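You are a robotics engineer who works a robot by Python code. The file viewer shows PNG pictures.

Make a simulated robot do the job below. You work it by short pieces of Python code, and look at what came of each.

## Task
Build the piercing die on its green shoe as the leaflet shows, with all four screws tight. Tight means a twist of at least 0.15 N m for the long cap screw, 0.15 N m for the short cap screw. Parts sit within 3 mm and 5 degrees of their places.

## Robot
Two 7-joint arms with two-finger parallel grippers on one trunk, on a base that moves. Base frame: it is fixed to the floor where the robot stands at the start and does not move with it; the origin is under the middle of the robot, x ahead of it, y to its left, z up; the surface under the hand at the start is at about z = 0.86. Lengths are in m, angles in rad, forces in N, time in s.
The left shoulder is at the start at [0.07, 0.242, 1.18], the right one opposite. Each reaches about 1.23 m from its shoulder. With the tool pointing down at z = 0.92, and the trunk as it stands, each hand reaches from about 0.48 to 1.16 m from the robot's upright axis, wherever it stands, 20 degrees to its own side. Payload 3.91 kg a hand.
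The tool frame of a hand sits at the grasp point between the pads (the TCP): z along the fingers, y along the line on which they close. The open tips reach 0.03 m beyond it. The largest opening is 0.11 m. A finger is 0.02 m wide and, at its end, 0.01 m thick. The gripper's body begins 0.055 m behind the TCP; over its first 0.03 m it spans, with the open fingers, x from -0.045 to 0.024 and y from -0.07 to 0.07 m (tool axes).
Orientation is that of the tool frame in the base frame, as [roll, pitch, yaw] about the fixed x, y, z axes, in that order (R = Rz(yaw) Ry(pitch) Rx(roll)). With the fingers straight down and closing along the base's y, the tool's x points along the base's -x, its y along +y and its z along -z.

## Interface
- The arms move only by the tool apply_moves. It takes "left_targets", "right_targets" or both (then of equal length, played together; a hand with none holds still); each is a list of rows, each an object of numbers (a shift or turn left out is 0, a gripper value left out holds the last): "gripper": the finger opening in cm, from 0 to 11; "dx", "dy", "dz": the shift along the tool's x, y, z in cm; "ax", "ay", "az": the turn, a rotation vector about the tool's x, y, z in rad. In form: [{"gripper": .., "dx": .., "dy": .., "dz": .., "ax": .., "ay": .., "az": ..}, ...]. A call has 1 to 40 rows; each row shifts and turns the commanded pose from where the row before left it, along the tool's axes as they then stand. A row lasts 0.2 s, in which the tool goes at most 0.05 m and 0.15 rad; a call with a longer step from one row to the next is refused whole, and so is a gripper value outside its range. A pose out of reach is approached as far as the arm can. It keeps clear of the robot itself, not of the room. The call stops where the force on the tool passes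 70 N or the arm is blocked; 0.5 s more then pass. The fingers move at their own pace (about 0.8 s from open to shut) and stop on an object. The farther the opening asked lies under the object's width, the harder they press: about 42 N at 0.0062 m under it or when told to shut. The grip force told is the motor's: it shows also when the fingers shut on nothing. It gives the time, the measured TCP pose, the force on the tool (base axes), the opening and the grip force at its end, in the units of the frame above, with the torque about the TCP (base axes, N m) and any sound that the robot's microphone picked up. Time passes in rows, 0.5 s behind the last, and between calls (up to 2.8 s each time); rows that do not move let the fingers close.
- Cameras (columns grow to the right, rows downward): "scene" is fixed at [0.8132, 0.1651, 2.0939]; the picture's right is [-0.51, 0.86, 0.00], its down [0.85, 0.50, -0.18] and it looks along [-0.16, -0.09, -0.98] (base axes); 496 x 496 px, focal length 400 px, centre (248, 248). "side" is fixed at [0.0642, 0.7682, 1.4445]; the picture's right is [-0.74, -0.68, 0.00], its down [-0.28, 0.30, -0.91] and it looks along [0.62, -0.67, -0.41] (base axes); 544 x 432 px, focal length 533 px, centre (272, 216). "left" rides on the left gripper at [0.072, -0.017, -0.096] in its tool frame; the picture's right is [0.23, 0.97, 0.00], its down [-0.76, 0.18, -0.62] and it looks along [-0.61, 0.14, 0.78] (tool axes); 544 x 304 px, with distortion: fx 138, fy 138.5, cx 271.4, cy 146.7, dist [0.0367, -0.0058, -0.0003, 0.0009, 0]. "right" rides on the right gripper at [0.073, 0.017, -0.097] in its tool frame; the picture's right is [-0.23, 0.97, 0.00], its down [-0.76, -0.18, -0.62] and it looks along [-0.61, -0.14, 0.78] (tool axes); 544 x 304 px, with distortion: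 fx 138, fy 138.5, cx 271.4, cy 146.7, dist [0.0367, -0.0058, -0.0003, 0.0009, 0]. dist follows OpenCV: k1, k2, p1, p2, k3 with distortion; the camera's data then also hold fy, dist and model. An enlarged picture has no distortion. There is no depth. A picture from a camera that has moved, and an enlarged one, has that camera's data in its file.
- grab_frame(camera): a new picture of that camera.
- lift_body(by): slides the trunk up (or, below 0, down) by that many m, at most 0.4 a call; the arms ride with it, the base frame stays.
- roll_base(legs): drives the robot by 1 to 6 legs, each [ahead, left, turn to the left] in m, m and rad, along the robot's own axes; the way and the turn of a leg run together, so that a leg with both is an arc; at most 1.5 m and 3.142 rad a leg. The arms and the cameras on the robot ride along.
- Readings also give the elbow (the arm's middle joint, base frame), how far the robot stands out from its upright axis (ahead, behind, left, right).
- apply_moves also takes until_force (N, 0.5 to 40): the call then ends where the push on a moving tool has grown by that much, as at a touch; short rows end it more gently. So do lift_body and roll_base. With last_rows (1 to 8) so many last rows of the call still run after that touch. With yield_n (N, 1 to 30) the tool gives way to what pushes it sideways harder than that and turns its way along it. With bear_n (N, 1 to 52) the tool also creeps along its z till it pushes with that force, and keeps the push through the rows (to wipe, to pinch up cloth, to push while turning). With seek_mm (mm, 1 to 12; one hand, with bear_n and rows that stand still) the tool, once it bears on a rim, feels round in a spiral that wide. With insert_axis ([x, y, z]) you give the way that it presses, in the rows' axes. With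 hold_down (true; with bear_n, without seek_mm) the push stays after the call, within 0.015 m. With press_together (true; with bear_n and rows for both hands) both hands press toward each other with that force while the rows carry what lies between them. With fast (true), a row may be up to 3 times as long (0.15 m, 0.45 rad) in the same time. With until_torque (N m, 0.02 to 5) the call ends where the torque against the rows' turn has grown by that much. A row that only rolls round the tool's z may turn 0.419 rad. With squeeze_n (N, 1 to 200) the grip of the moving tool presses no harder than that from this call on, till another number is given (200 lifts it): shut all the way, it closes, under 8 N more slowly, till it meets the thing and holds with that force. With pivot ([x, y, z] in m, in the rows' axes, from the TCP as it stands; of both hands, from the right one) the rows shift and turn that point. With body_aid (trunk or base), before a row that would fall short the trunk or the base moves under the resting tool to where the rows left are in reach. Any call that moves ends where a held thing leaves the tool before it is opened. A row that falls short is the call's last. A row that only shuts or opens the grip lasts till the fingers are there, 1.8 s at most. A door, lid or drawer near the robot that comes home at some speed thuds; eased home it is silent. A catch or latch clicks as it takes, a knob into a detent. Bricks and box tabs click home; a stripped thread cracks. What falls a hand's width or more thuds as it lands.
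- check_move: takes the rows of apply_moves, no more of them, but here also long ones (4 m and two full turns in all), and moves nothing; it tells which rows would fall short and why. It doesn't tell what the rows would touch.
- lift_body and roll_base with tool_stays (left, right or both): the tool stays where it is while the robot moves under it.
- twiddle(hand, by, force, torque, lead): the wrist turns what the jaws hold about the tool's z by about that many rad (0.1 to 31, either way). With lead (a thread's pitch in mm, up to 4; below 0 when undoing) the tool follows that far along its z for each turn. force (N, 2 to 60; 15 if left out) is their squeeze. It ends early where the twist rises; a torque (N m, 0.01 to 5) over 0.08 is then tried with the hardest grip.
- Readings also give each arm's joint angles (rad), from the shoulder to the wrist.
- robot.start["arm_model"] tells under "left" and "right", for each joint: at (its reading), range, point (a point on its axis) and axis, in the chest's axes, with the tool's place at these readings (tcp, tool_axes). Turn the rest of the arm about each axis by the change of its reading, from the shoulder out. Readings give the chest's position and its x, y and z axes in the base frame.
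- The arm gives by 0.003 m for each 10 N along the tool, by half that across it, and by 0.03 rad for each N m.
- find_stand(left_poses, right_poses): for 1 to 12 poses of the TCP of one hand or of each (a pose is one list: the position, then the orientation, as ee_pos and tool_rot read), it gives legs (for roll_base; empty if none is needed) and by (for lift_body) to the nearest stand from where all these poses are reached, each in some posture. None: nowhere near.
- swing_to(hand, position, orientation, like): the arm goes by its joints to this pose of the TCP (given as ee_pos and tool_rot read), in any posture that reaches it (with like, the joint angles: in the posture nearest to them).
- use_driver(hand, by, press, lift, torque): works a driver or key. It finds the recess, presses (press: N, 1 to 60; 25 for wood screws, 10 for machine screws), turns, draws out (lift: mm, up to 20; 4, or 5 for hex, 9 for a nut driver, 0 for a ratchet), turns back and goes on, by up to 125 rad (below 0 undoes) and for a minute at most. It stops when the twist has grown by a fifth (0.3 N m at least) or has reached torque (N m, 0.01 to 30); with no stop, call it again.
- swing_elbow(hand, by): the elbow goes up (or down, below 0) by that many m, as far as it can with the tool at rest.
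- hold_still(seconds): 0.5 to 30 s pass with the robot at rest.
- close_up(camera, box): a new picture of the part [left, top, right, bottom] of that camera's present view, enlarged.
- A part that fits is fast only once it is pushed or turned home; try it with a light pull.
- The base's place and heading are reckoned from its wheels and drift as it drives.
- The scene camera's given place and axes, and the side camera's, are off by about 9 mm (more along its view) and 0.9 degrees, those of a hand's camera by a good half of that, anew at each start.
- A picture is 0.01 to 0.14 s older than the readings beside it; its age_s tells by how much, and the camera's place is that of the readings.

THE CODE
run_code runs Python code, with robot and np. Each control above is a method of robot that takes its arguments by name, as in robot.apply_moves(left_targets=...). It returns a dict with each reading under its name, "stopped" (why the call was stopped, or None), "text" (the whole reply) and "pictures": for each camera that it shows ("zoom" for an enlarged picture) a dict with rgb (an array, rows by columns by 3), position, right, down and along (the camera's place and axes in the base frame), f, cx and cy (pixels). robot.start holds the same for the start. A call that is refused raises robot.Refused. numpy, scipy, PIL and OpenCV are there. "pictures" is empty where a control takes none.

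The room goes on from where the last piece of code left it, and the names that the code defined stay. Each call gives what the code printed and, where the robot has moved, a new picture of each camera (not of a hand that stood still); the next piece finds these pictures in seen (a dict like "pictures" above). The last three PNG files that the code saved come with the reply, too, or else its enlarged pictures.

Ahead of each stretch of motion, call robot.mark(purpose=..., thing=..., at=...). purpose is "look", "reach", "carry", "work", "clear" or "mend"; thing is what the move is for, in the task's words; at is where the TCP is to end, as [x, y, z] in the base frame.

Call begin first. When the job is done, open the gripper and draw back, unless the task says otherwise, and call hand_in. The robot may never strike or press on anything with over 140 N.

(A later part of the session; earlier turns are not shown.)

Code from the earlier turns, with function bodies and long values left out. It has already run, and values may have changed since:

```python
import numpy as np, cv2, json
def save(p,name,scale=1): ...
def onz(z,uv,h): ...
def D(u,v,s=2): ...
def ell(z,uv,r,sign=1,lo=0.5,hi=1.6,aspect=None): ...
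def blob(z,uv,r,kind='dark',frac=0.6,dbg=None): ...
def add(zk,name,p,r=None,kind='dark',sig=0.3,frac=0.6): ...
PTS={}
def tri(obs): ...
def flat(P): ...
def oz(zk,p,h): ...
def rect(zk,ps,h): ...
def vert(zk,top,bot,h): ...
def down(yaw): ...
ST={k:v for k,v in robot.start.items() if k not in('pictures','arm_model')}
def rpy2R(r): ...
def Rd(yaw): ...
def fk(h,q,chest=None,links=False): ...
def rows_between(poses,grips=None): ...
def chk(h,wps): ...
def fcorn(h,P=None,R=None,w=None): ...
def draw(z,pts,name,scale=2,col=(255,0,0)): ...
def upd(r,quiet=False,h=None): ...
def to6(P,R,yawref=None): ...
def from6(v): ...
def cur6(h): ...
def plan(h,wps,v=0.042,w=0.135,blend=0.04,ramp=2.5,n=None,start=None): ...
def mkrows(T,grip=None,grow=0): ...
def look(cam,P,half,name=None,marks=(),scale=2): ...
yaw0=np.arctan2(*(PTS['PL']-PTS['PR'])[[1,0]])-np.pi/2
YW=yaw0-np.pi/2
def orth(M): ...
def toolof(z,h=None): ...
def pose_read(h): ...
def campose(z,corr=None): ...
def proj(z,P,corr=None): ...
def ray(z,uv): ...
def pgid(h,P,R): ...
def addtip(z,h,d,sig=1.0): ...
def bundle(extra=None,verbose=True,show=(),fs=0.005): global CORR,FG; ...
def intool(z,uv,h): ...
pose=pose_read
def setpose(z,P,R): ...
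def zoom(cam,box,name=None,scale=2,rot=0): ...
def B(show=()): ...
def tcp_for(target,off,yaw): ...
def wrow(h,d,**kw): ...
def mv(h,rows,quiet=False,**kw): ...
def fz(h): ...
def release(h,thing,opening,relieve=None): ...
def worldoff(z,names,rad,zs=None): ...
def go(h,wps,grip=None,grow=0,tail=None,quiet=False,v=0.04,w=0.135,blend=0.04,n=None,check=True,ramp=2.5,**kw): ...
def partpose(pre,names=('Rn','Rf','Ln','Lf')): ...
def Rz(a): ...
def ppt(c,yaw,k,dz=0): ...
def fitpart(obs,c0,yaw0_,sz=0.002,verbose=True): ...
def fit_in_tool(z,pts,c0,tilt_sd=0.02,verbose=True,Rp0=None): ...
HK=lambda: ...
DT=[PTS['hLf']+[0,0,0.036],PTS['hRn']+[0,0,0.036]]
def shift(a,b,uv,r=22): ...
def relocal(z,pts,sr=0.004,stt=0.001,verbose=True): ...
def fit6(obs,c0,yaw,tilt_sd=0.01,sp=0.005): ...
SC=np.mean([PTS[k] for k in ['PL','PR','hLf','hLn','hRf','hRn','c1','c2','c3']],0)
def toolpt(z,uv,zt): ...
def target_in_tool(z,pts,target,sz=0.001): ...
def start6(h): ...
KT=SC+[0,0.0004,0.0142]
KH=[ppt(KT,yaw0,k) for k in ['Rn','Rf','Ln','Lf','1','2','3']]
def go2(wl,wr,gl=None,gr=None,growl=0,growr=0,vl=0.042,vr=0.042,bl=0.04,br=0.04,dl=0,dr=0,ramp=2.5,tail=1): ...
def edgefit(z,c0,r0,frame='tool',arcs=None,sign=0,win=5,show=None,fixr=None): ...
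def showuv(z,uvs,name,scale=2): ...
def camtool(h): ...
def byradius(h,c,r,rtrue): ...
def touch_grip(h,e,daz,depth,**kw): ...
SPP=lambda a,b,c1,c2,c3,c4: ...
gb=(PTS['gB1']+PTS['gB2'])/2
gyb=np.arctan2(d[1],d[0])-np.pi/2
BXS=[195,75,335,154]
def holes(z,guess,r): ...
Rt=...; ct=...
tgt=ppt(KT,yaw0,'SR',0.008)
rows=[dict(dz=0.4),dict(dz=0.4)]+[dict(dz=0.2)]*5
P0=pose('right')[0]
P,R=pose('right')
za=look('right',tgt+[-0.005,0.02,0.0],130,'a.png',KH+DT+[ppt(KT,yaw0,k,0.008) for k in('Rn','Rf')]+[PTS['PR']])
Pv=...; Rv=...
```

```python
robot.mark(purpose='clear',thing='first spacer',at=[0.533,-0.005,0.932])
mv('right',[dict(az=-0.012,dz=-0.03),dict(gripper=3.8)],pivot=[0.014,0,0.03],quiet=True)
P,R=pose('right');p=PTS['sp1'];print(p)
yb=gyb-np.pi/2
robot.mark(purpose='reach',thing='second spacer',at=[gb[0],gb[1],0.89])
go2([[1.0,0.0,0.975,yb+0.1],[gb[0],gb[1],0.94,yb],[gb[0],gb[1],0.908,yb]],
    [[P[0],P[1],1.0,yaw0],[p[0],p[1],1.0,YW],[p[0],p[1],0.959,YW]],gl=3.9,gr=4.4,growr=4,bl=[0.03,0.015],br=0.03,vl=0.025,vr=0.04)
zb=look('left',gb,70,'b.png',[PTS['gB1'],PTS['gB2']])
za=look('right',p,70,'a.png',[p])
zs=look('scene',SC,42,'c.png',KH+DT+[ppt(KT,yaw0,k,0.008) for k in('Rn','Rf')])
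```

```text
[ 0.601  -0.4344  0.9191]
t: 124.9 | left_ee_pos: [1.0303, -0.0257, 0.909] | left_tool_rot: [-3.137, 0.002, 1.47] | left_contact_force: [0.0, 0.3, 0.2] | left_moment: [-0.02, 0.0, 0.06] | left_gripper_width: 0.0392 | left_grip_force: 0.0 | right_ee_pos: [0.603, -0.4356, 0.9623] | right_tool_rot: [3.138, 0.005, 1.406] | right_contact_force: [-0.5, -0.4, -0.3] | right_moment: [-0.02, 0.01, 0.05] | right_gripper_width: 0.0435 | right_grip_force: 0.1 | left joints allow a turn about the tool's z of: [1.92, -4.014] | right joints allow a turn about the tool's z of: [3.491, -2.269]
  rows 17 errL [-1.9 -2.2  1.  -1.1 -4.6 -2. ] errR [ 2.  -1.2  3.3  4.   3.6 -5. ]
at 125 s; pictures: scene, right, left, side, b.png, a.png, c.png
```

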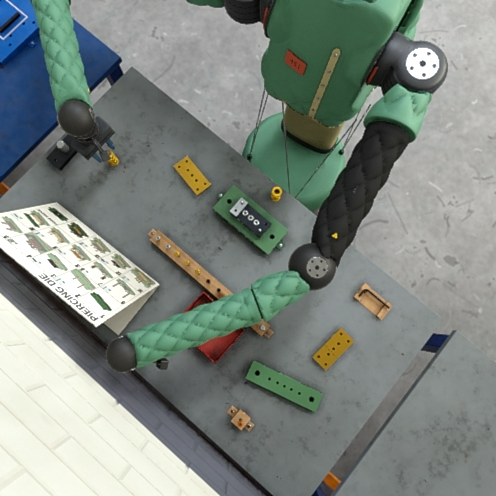

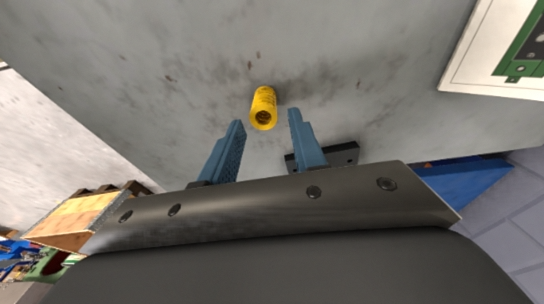

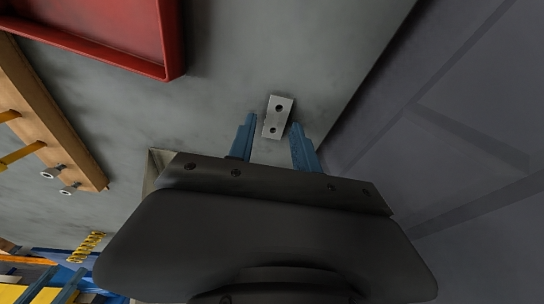

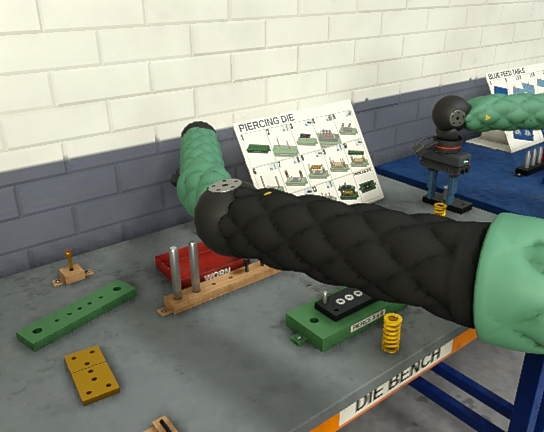

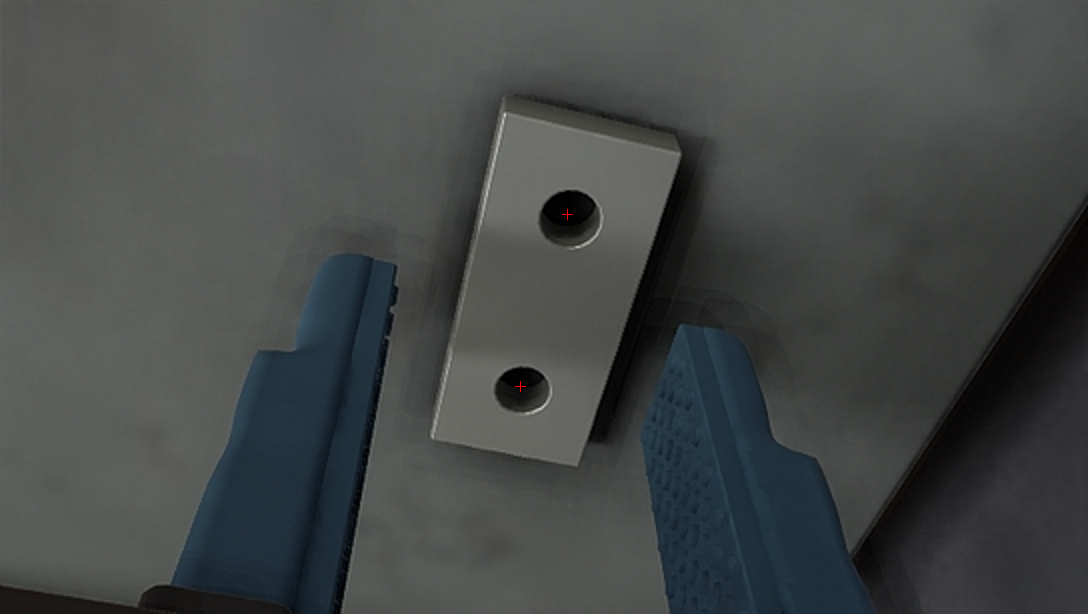

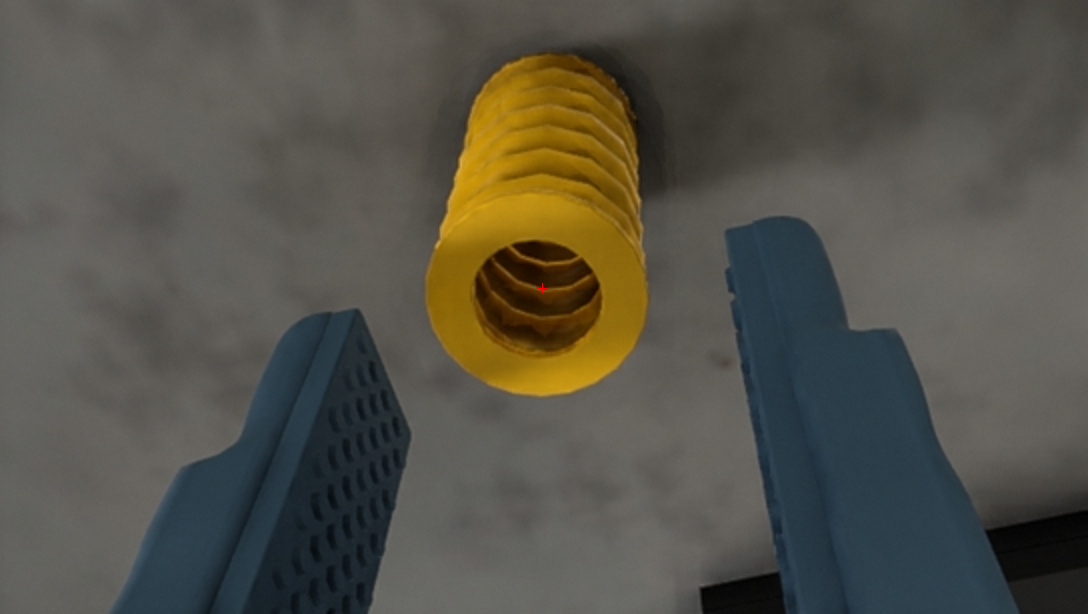

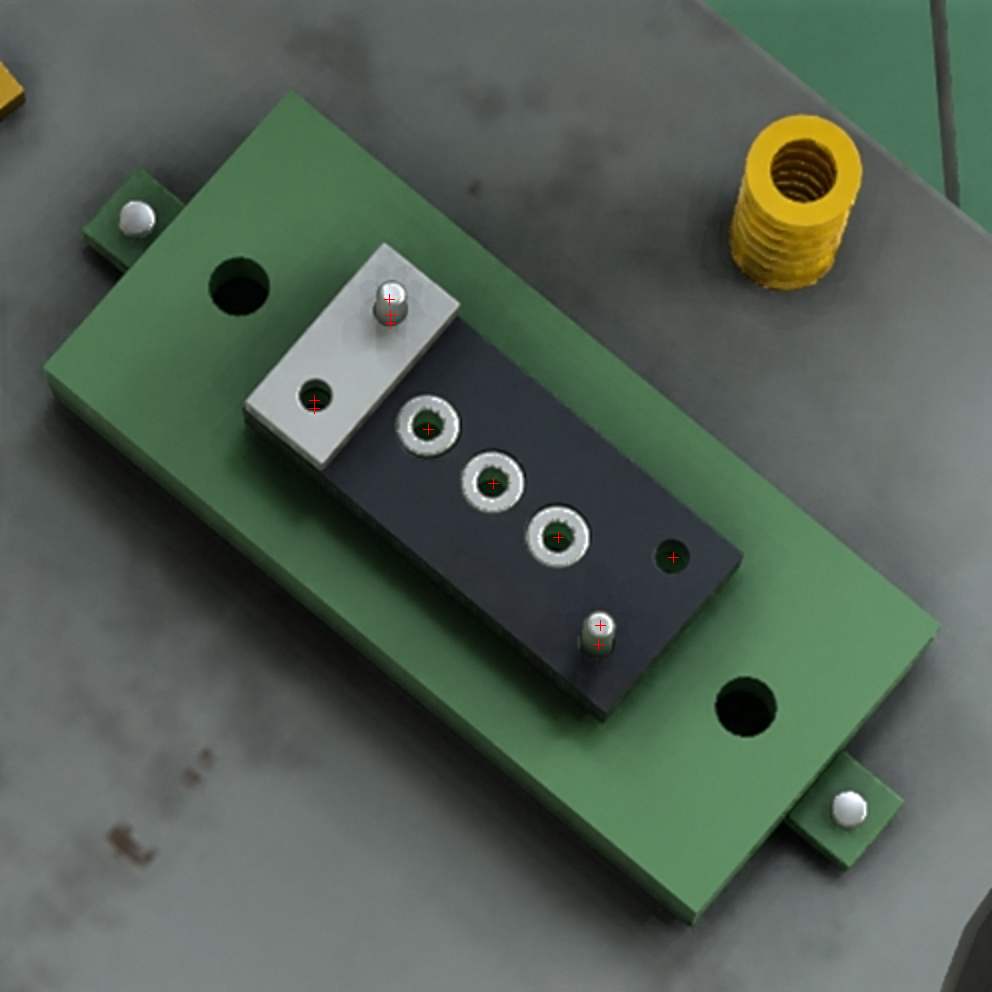

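```python
obs=[]
for k,p_ in [('a',(523,390)),('b',(571,218))]:
    c,ax,an=blob(zb,D(*p_),15,frac=0.7);obs.append((zb,k,c));print(c*2,ax)
gc,gy=fitpart(obs,gb,gyb,sz=0.0007)
P,R=pose('left');e=R.T@(gc-P);print(e,gy-np.pi/2-cur6('left')[3])
touch_grip('left',e,-(gy-np.pi/2-cur6('left')[3]),e[2]+0.008-0.0305,squeeze_n=15)
BXSL=[205,80,345,159]
h0=zoom('left',BXSL,'a.png')
P,R=pose('left');G=[proj(h0,P+R@np.array([x,0,0.024]))*2 for x in(0.015,-0.015)];print(holes(h0,G,[17,15]))
```

```text
[521.6908 389.5633] [22.9657 27.4989]
[569.2596 218.4557] [28.2146 30.8126]
fit [ 1.0325 -0.0242  0.8672 -0.1015] d mm [ 0.38 -0.74 -0.28] dyaw -0.0018 res [0.3 0.2]
[0.0018 0.0023 0.0418] -0.0006964773343745012
t: 128.5 | left_ee_pos: [1.0341, -0.0219, 0.8901] | left_tool_rot: [-3.134, 0.005, 1.47] | left_contact_force: [0.2, -0.5, 0.9] | left_moment: [0.01, 0.01, 0.0] | left_gripper_width: 0.0256 | left_grip_force: 12.0 | left joints allow a turn about the tool's z of: [1.92, -4.014] | a touch in row 8; it went on from row 10
[array([554.2489, 294.309 ]), array([506.5441, 470.2008])]
at 129 s; pictures: scene, left, side, a.png
```

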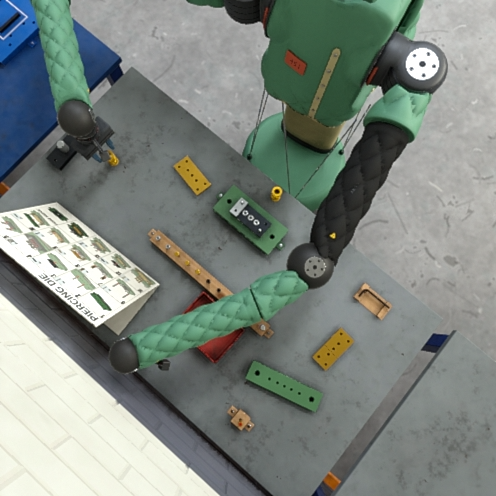

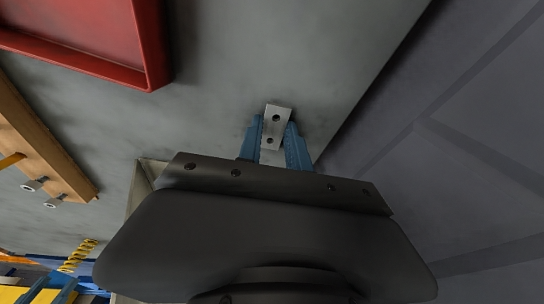

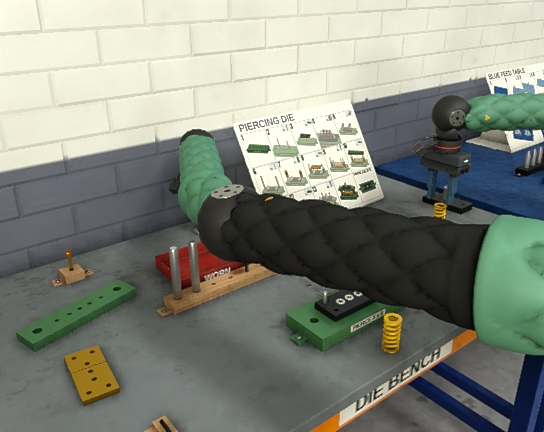

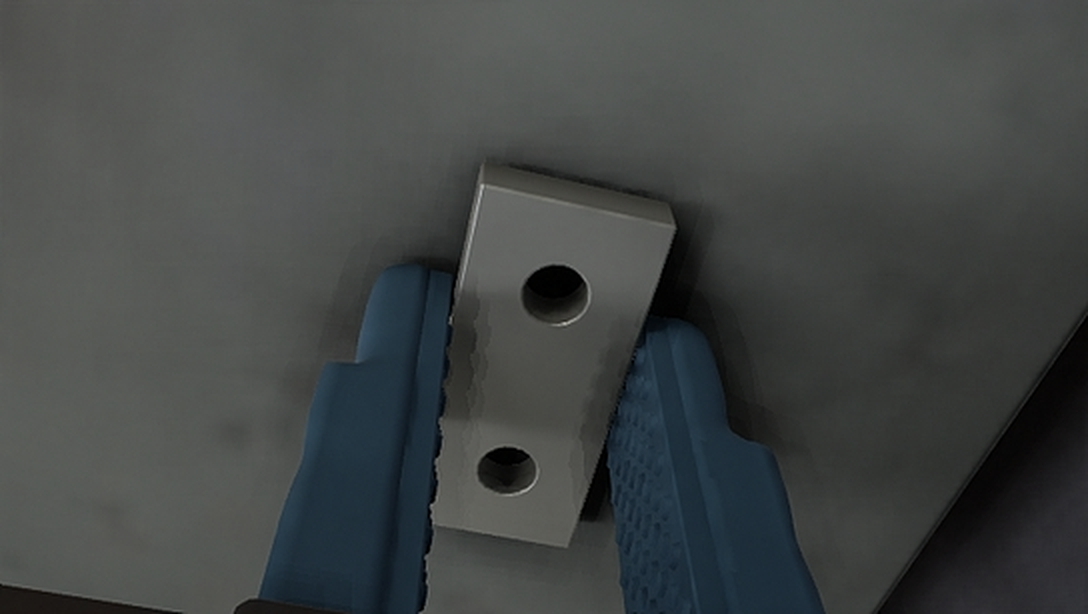

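```python
ct,Rt=fit_in_tool(h0,{'b':(556,295),'a':(508,470.5),(-0.013,0.028):(483,184),(0.013,0.028):(676,229),(0.013,-0.028):(568,547)},[0,0,0.024],tilt_sd=0.01)
tgt=ppt(KT,yaw0,'SL',0.008);t=tcp_for(tgt,ct,yaw0);print(t)
robot.mark(purpose='carry',thing='second spacer',at=[float(x) for x in t])
go('left',[[P[0]-0.004,P[1]+0.004,0.93,yb],[0.86,0.06,0.962,-1.1],[t[0]+0.012,t[1],0.97,yaw0],[t[0],t[1],t[2]+0.028,yaw0]],blend=[0.03,0.05,0.008],v=0.021,w=0.1,ramp=4,tail=[{}])
h2=zoom('left',BXSL,'b.png');print(holes(h2,G,[17,15]))
P,R=pose('left');HS=[P+R@(ct+Rt@np.array([0,y,0])) for y in(-0.015,0.015)]
za=look('left',tgt+[-0.005,-0.025,0.0],120,'a.png',KH+DT+HS+[PTS['PL']])
zs=look('scene',tgt,42,'c.png',KH+DT+HS)
```

```text
in tool [-3.54  0.07 26.65 -2.12 -7.48  2.7 ] res [0.4 0.6 0.2 0.3 0.2]
[0.5484 0.0916 0.9363]
t: 134.6 | left_ee_pos: [0.548, 0.0923, 0.9655] | left_tool_rot: [3.14, 0.0, 2.97] | left_contact_force: [0.3, 0.0, -0.4] | left_moment: [0.01, 0.01, 0.02] | left_gripper_width: 0.0256 | left_grip_force: 12.1 | left joints allow a turn about the tool's z of: [4.363, -1.571]
  rows 30 err [-0.4  0.7  1.2 -2.8  1.6  0. ]
[array([555.7614, 294.8342]), array([507.4536, 471.2248])]
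at 135 s; pictures: scene, left, side, b.png, a.png, c.png
```

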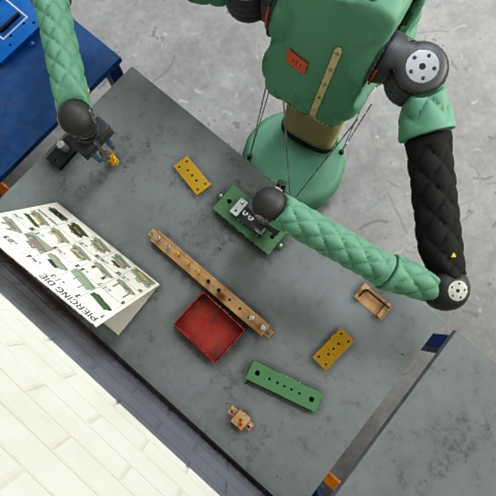

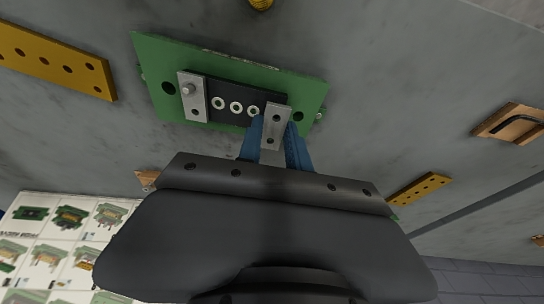

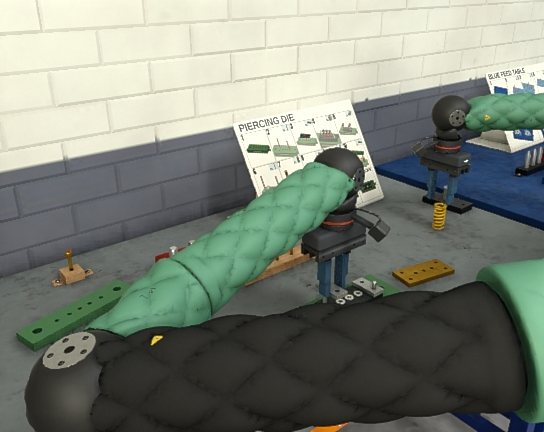

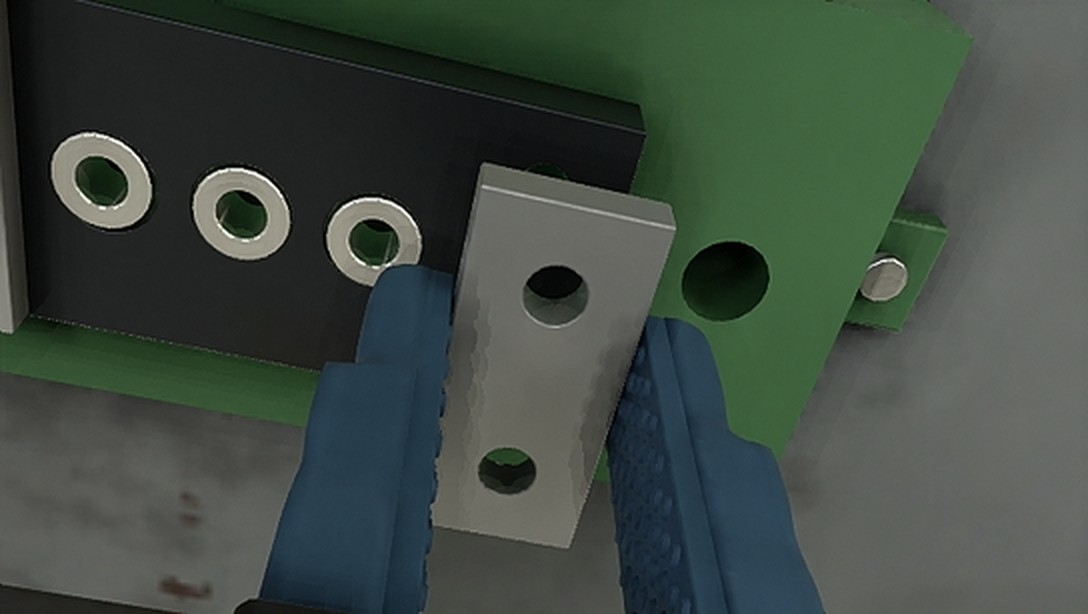

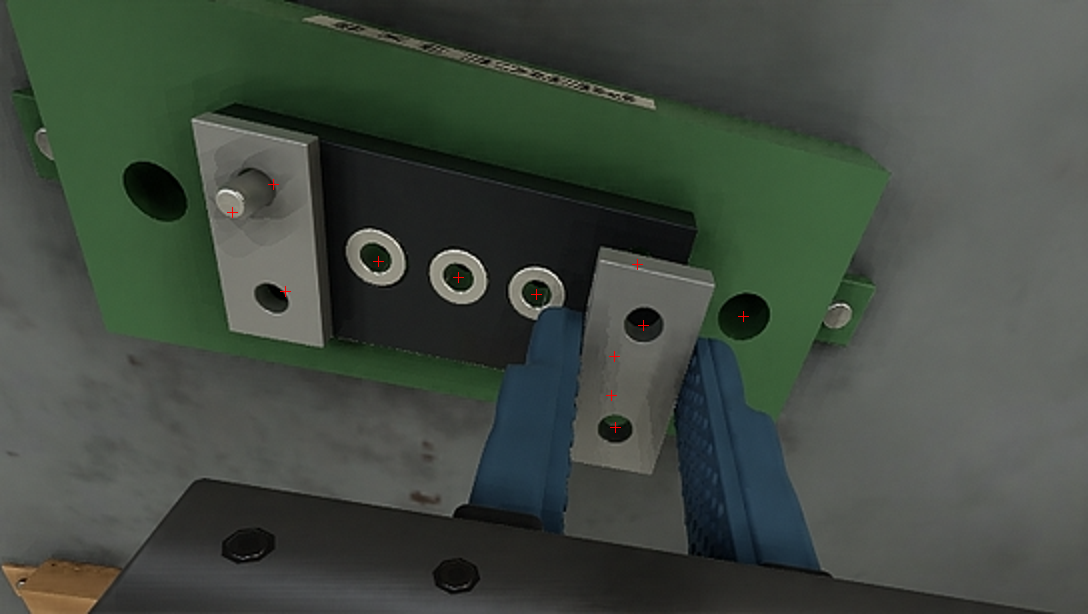

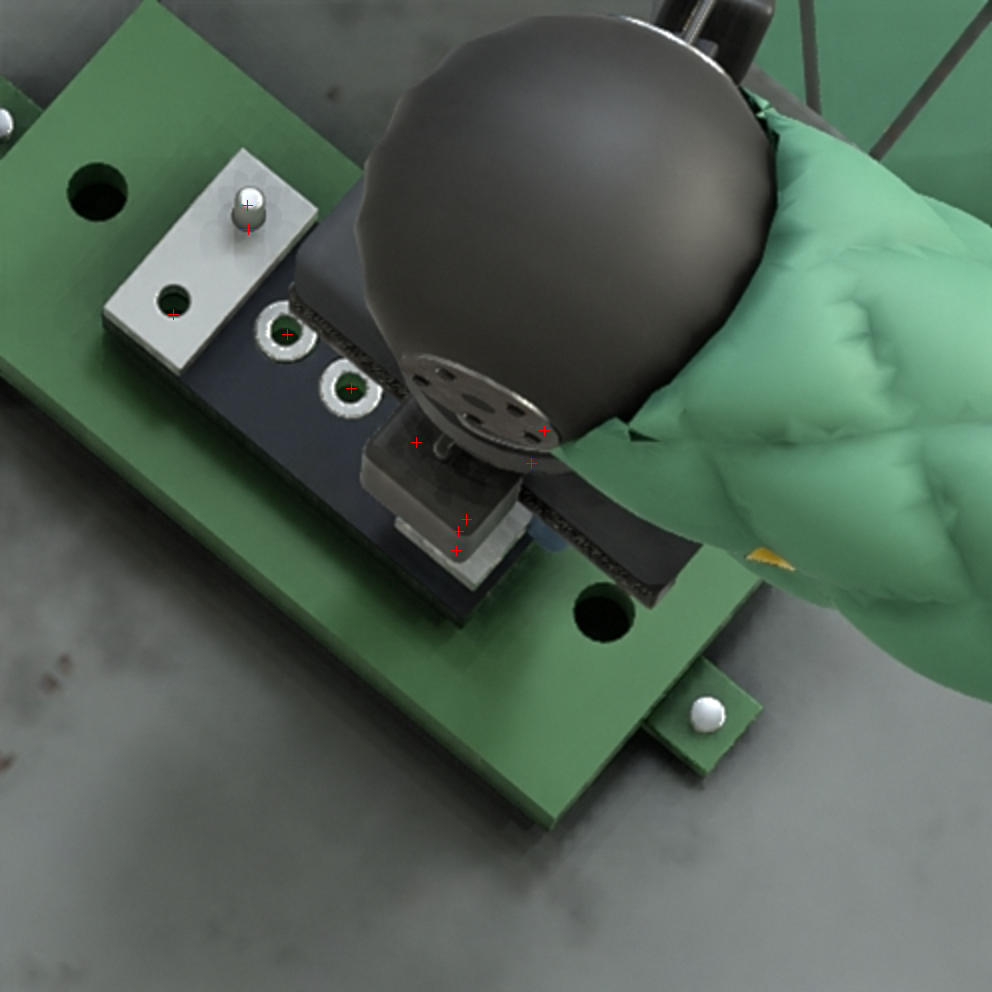

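```python
_=fit_in_tool(zb,{'b':(571,218.5),'a':(523,390),(-0.013,0.028):(504,111),(0.013,0.028):(682,153),(0.013,-0.028):(577,466),(-0.013,-0.028):(431,438)},[0,0,0.042],tilt_sd=0.01)
tt,Pv,Rv=target_in_tool(za,[(PTS['PR'],(155,191)),(PTS['PL'],(744,316)),(ppt(KT,yaw0,'2'),(458.5,277))],DT[0],sz=0.002)
print('dowel in tool',tt,'yaw',to6(Pv,Rv)[3]-yaw0)
for zt in (0.023,0.0247,0.0266):
    print(zt,toolpt(h2,D(508,470.5),zt),toolpt(h2,D(556,295),zt))
zc=look('side',DT[0],45,'c.png',KH+DT+HS)
zs0=zoom('scene',[240,205,272,237],'a.png')
```

```text
in tool [ 0.62  2.79 44.32  2.33 -8.57  3.32] res [0.4 0.6 0.1 0.3 0.6 0.3]
relocal left [ 0.04 -1.37 -0.14  0.13  0.24  0.24] res [0.2 0.2 0.3]
dowel in tool [-0.0187 -0.0011  0.042 ] yaw -0.0035576589836191497
0.023 [-0.0162 -0.0004  0.023 ] [ 0.0134 -0.0005  0.023 ]
0.0247 [-0.0174 -0.0002  0.0247] [ 0.0126 -0.0002  0.0247]
0.0266 [-0.0188  0.0001  0.0266] [0.0117 0.0001 0.0266]
at 135 s; pictures: c.png, a.png
```

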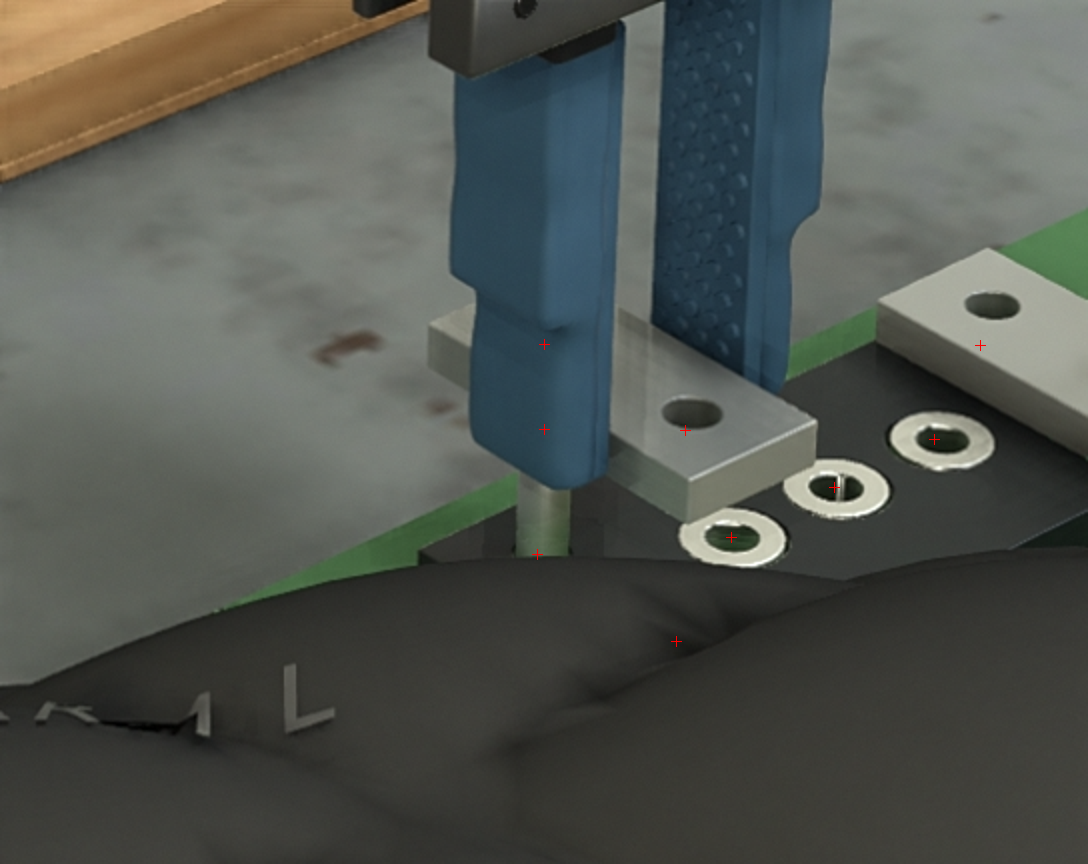

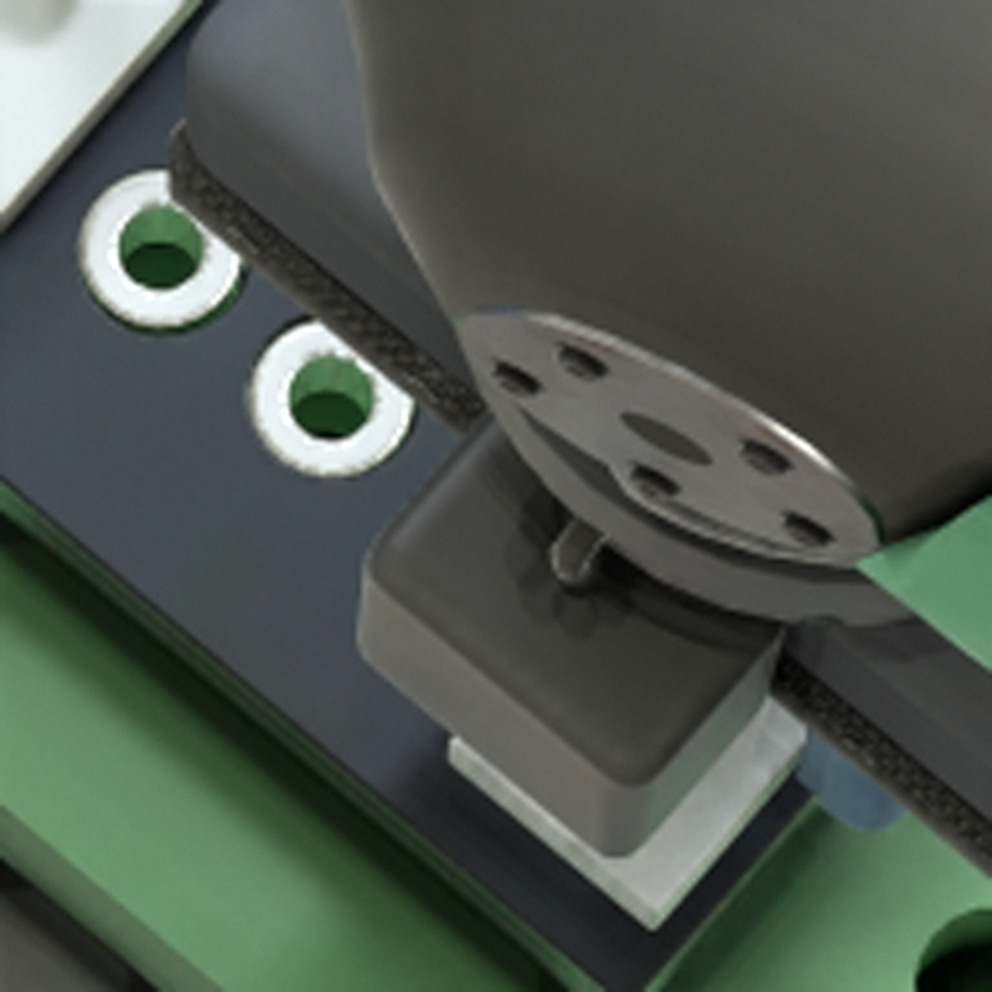

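```python
w=tri([(zc,D(692,413)),(h2,D(556,295))]);P,R=pose('left');print(R.T@(w-P))
rows=[dict(dx=-0.18,dy=-0.10,dz=0.3),dict(dz=0.4),dict(dz=0.3),dict(dz=0.25),dict(dz=0.25)]+[dict(dz=0.5)]*3+[dict(dz=0.2)]*4
P0=pose('left')[0]
r=mv('left',rows,until_force=4.5)
P,R=pose('left');print('went',P-P0)
h2=zoom('left',BXSL,'b.png')
za=look('left',tgt+[-0.005,-0.025,0.0],120,'a.png',KH+DT+[PTS['PL']])
```

```text
[ 0.0127 -0.0002  0.0236]
t: 137.2 | left_ee_pos: [0.5494, 0.0896, 0.9328] | left_tool_rot: [3.142, -0.002, 2.97] | left_contact_force: [-1.3, 0.2, 1.0] | left_moment: [0.01, 0.02, -0.01] | left_gripper_width: 0.0256 | left_grip_force: 11.8 | left joints allow a turn about the tool's z of: [4.363, -1.745] | stopped in row 10 (left hand): the force on the tool changed by as much as was asked; the commanded pose now lies on the row's line, as far along as the tool got
went [ 0.0014 -0.0027 -0.0327]
at 137 s; pictures: scene, left, side, b.png, a.png
```

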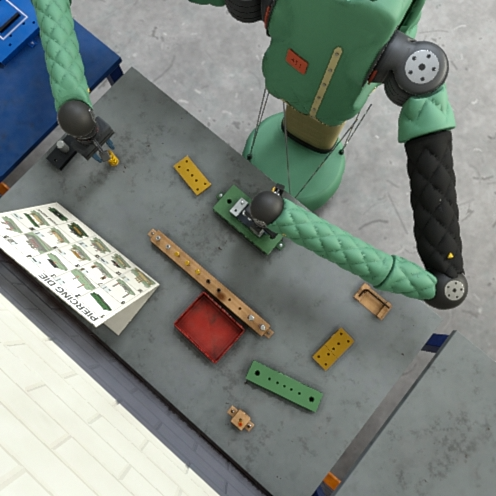

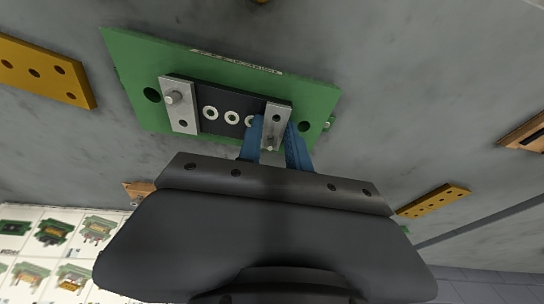

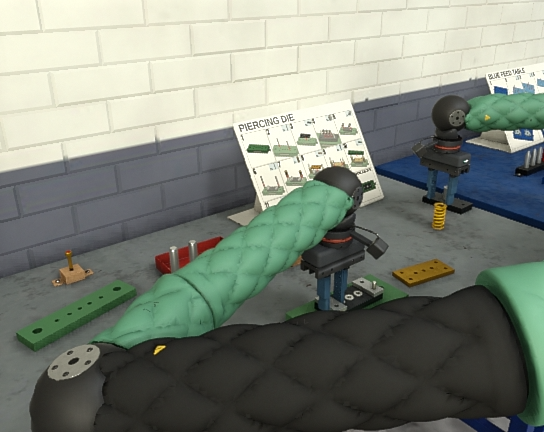

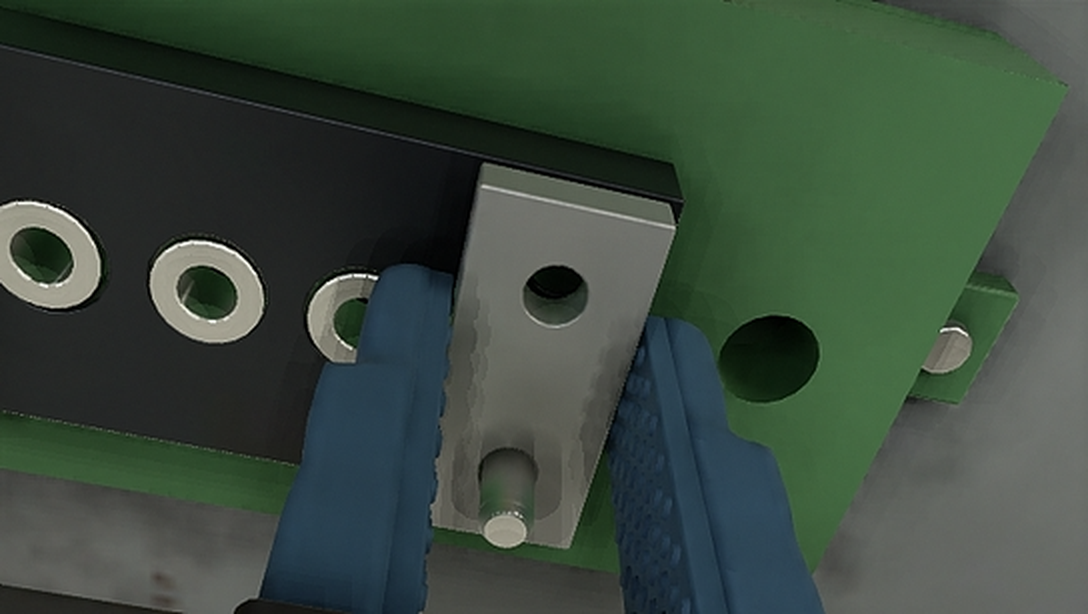

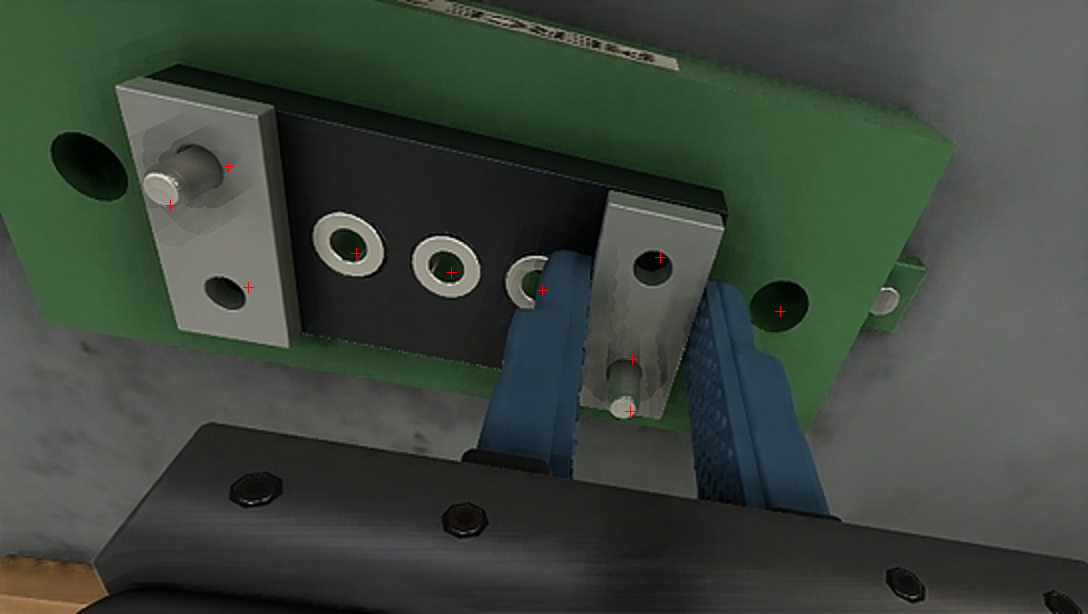

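```python
tt,Pv,Rv=target_in_tool(za,[(PTS['PR'],(89,166)),(PTS['PL'],(779,306))],DT[0],sz=0.0012)
for x,k in[(0.0130,'Ln'),(-0.0167,'Lf')]:
    w=Pv+Rv@np.array([x,-0.0002,0.0234]);print(k,Rz(yaw0).T@(w-ppt(SC,yaw0,k))*1000)
print(Rz(yaw0).T@(PTS['hLn']-SC),Rz(yaw0).T@(PTS['hRf']-SC),Rz(yaw0).T@(PTS['hLf']-SC),Rz(yaw0).T@(PTS['hRn']-SC),Rz(yaw0).T@(PTS['PL']-SC),Rz(yaw0).T@(PTS['c3']-SC))
print(PTS['pl1'],PTS['pl2'])
```

```text
relocal left [-1.36  0.57  1.    0.44  1.04  0.53] res [0.1 0.1]
Ln [ 0.8215 -0.807  22.2879]
Lf [ 0.5213 -0.9033 22.2606]
[-0.015   0.0478  0.    ] [ 0.015  -0.0478  0.    ] [0.0149 0.0479 0.    ] [-0.0149 -0.0479 -0.    ] [-0.0001  0.0868 -0.    ] [-0.     0.022 -0.   ]
[0.8027 0.1954 0.9882] [0.8091 0.2363 0.9887]
at 137 s; pictures: none, as the robot has not moved
```

```python
robot.mark(purpose='clear',thing='second spacer',at=[0.549,0.09,0.933])
mv('left',[dict(dx=0.06,dy=0.08,dz=-0.02),dict(gripper=3.6)],quiet=True)
P,R=pose('left');p=PTS['pl1']
robot.mark(purpose='reach',thing='first pillar',at=[p[0],p[1],0.993])
go('left',[[P[0],P[1],1.0,yaw0],[p[0]-0.05,p[1]-0.015,1.05,yaw0],[p[0],p[1],1.05,yaw0],[p[0],p[1],1.027,yaw0]],blend=[0.03,0.03,0.015],grip=2.7,grow=4,v=0.034,tail=[{}],squeeze_n=200)
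za=look('left',p,60,'a.png',[p,PTS['pl2']])
zs=look('scene',SC,42,'c.png',KH+DT+[ppt(KT,yaw0,k,0.008) for k in('Ln','Rf')])
```

```text
t: 141.0 | left_ee_pos: [0.7987, 0.1942, 1.0273] | left_tool_rot: [3.141, -0.001, 2.974] | left_contact_force: [-0.8, 0.4, 0.5] | left_moment: [-0.04, 0.03, 0.0] | left_gripper_width: 0.0266 | left_grip_force: 0.1 | left joints allow a turn about the tool's z of: [3.665, -2.094]
  rows 14 err [-4.  -1.2  0.3  1.2  0.6  1. ]
at 141 s; pictures: scene, left, side, a.png, c.png
```

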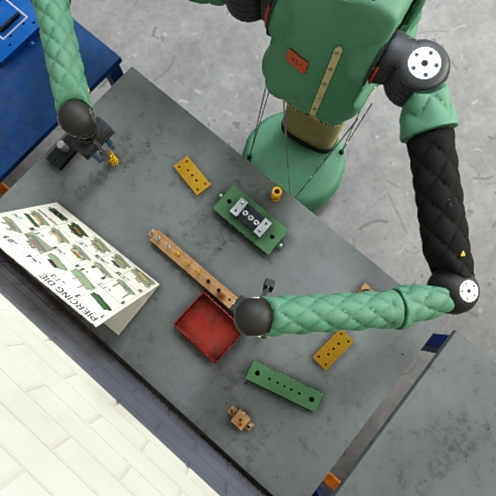

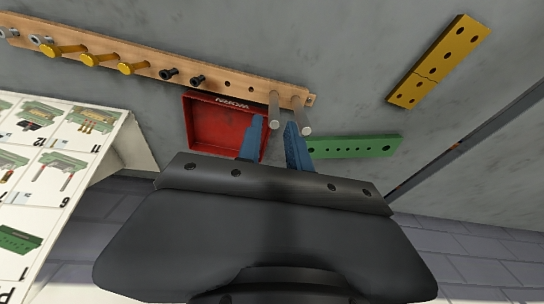

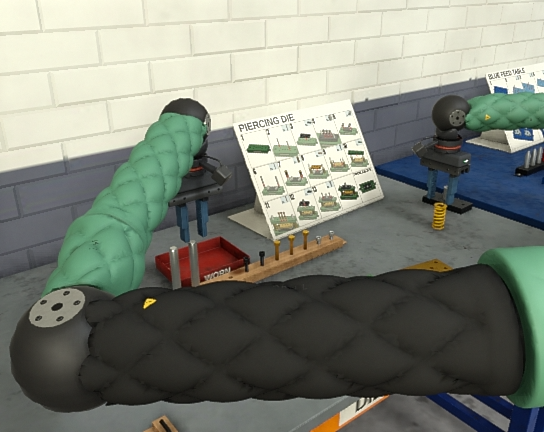

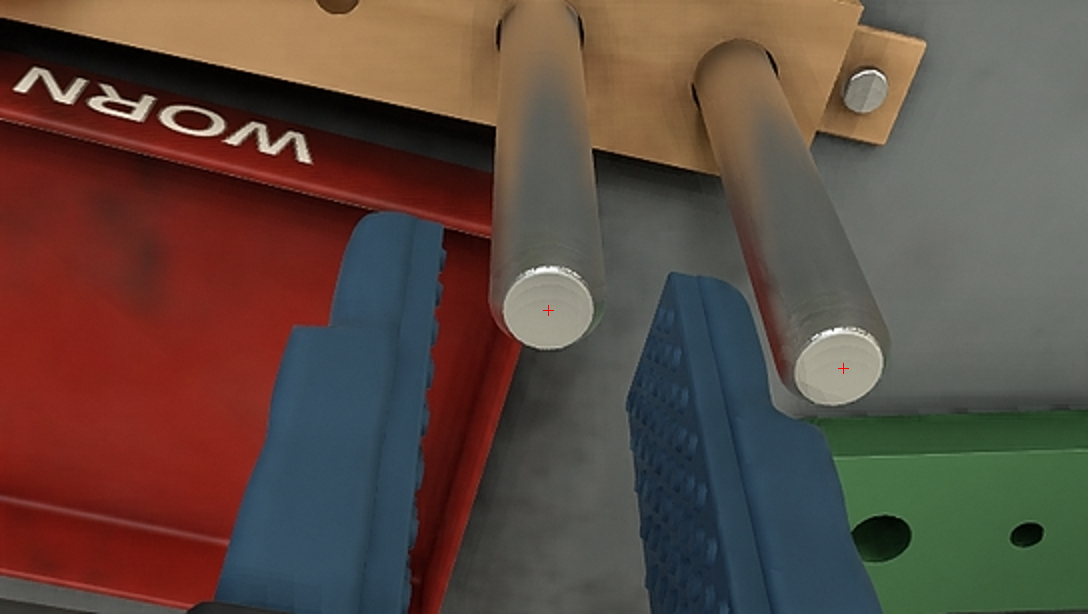

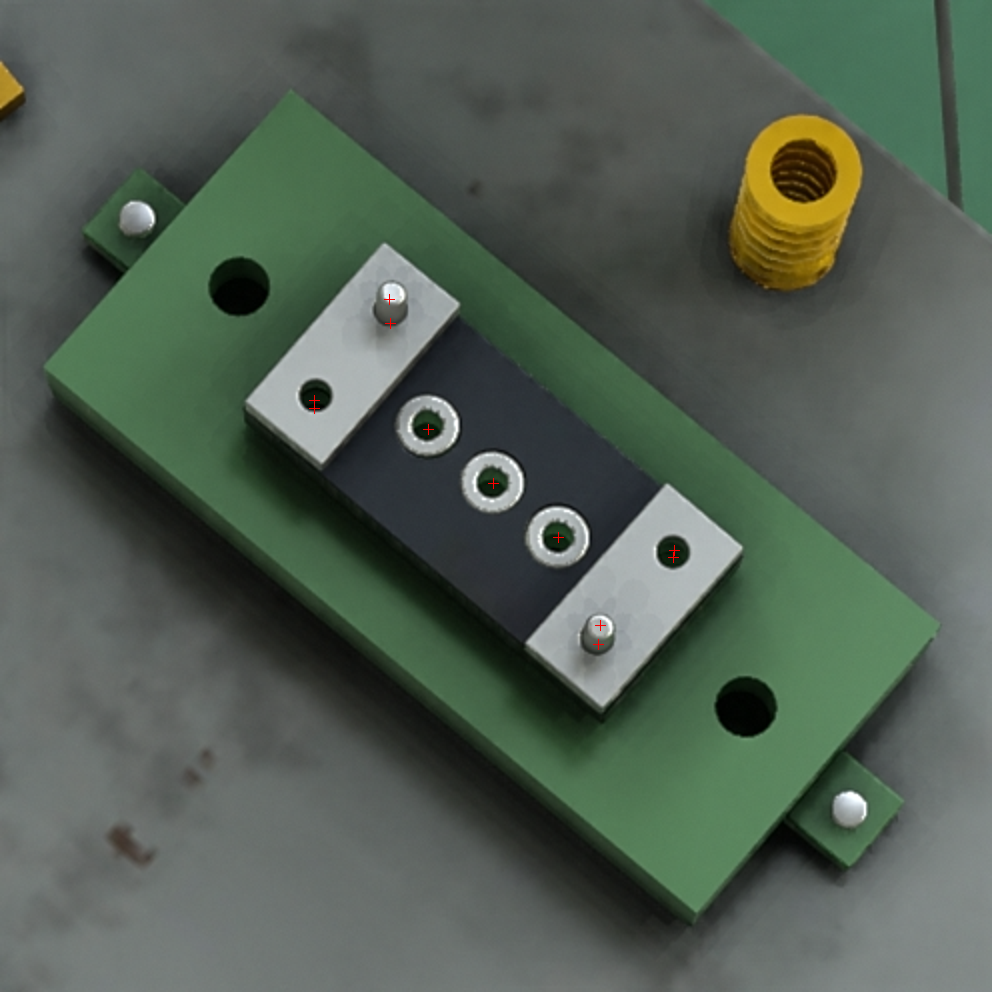

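```python
p=onz(za,D(548,310),PTS['pl1'][2])
go('left',[[p[0],p[1],1.012,yaw0],[p[0],p[1],0.992,yaw0]],v=0.014,blend=0.006,tail=[{},dict(gripper=0)])
P,R=pose('left');e=R.T@(p-P);print('top in tool',e);assert 0.013<ST['left_gripper_width']<0.017
OFF=np.array([e[0],0,e[2]+0.125]);hole=PTS['PR'];t=tcp_for(hole,OFF,yaw0)
robot.mark(purpose='carry',thing='first pillar',at=[t[0],t[1],t[2]-0.024])
go('left',[[P[0],P[1],1.075,yaw0],[t[0]+0.012,t[1]-0.004,1.07,yaw0],[t[0],t[1],t[2]+0.01,yaw0]],blend=[0.035,0.025],v=0.03,ramp=3.5,tail=[{}])
P,R=pose('left');tip=P+R@OFF;print('tip-hole',tip-hole)
za=look('left',tip+[0,0.02,0.01],70,'a.png',[tip,hole]+KH)
zc=look('side',tip+[0,0,0.03],45,'c.png',[tip,hole,tip+[0,0,0.06]]+KH)
zs=look('scene',tip,42,'b.png',[tip,hole]+KH)
```

```text
t: 142.6 | left_ee_pos: [0.8046, 0.1952, 0.9924] | left_tool_rot: [3.139, -0.002, 2.974] | left_contact_force: [0.4, -1.0, 0.5] | left_mean force: [-0.17, 0.09, 0.14] | left_moment: [0.0, -0.01, 0.0] | left_gripper_width: 0.0151 | left_grip_force: 42.1 | left joints allow a turn about the tool's z of: [3.665, -2.269]
  rows 6 err [ 1.9 -0.1  0.4  1.2  2.6  2. ]
top in tool [ 0.0019 -0.0002  0.0042]
t: 146.6 | left_ee_pos: [0.5315, -0.0417, 1.0236] | left_tool_rot: [3.137, 0.003, 2.974] | left_contact_force: [0.6, -1.2, -1.4] | left_moment: [-0.02, 0.01, 0.01] | left_gripper_width: 0.015 | left_grip_force: 42.3 | left joints allow a turn about the tool's z of: [4.538, -1.396]
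  rows 19 err [ 0.3  0.9 -3.1  1.2  4.6 -3. ]
tip-hole [0.0008 0.0014 0.0069]
at 147 s; pictures: scene, left, side, a.png, c.png, b.png
```

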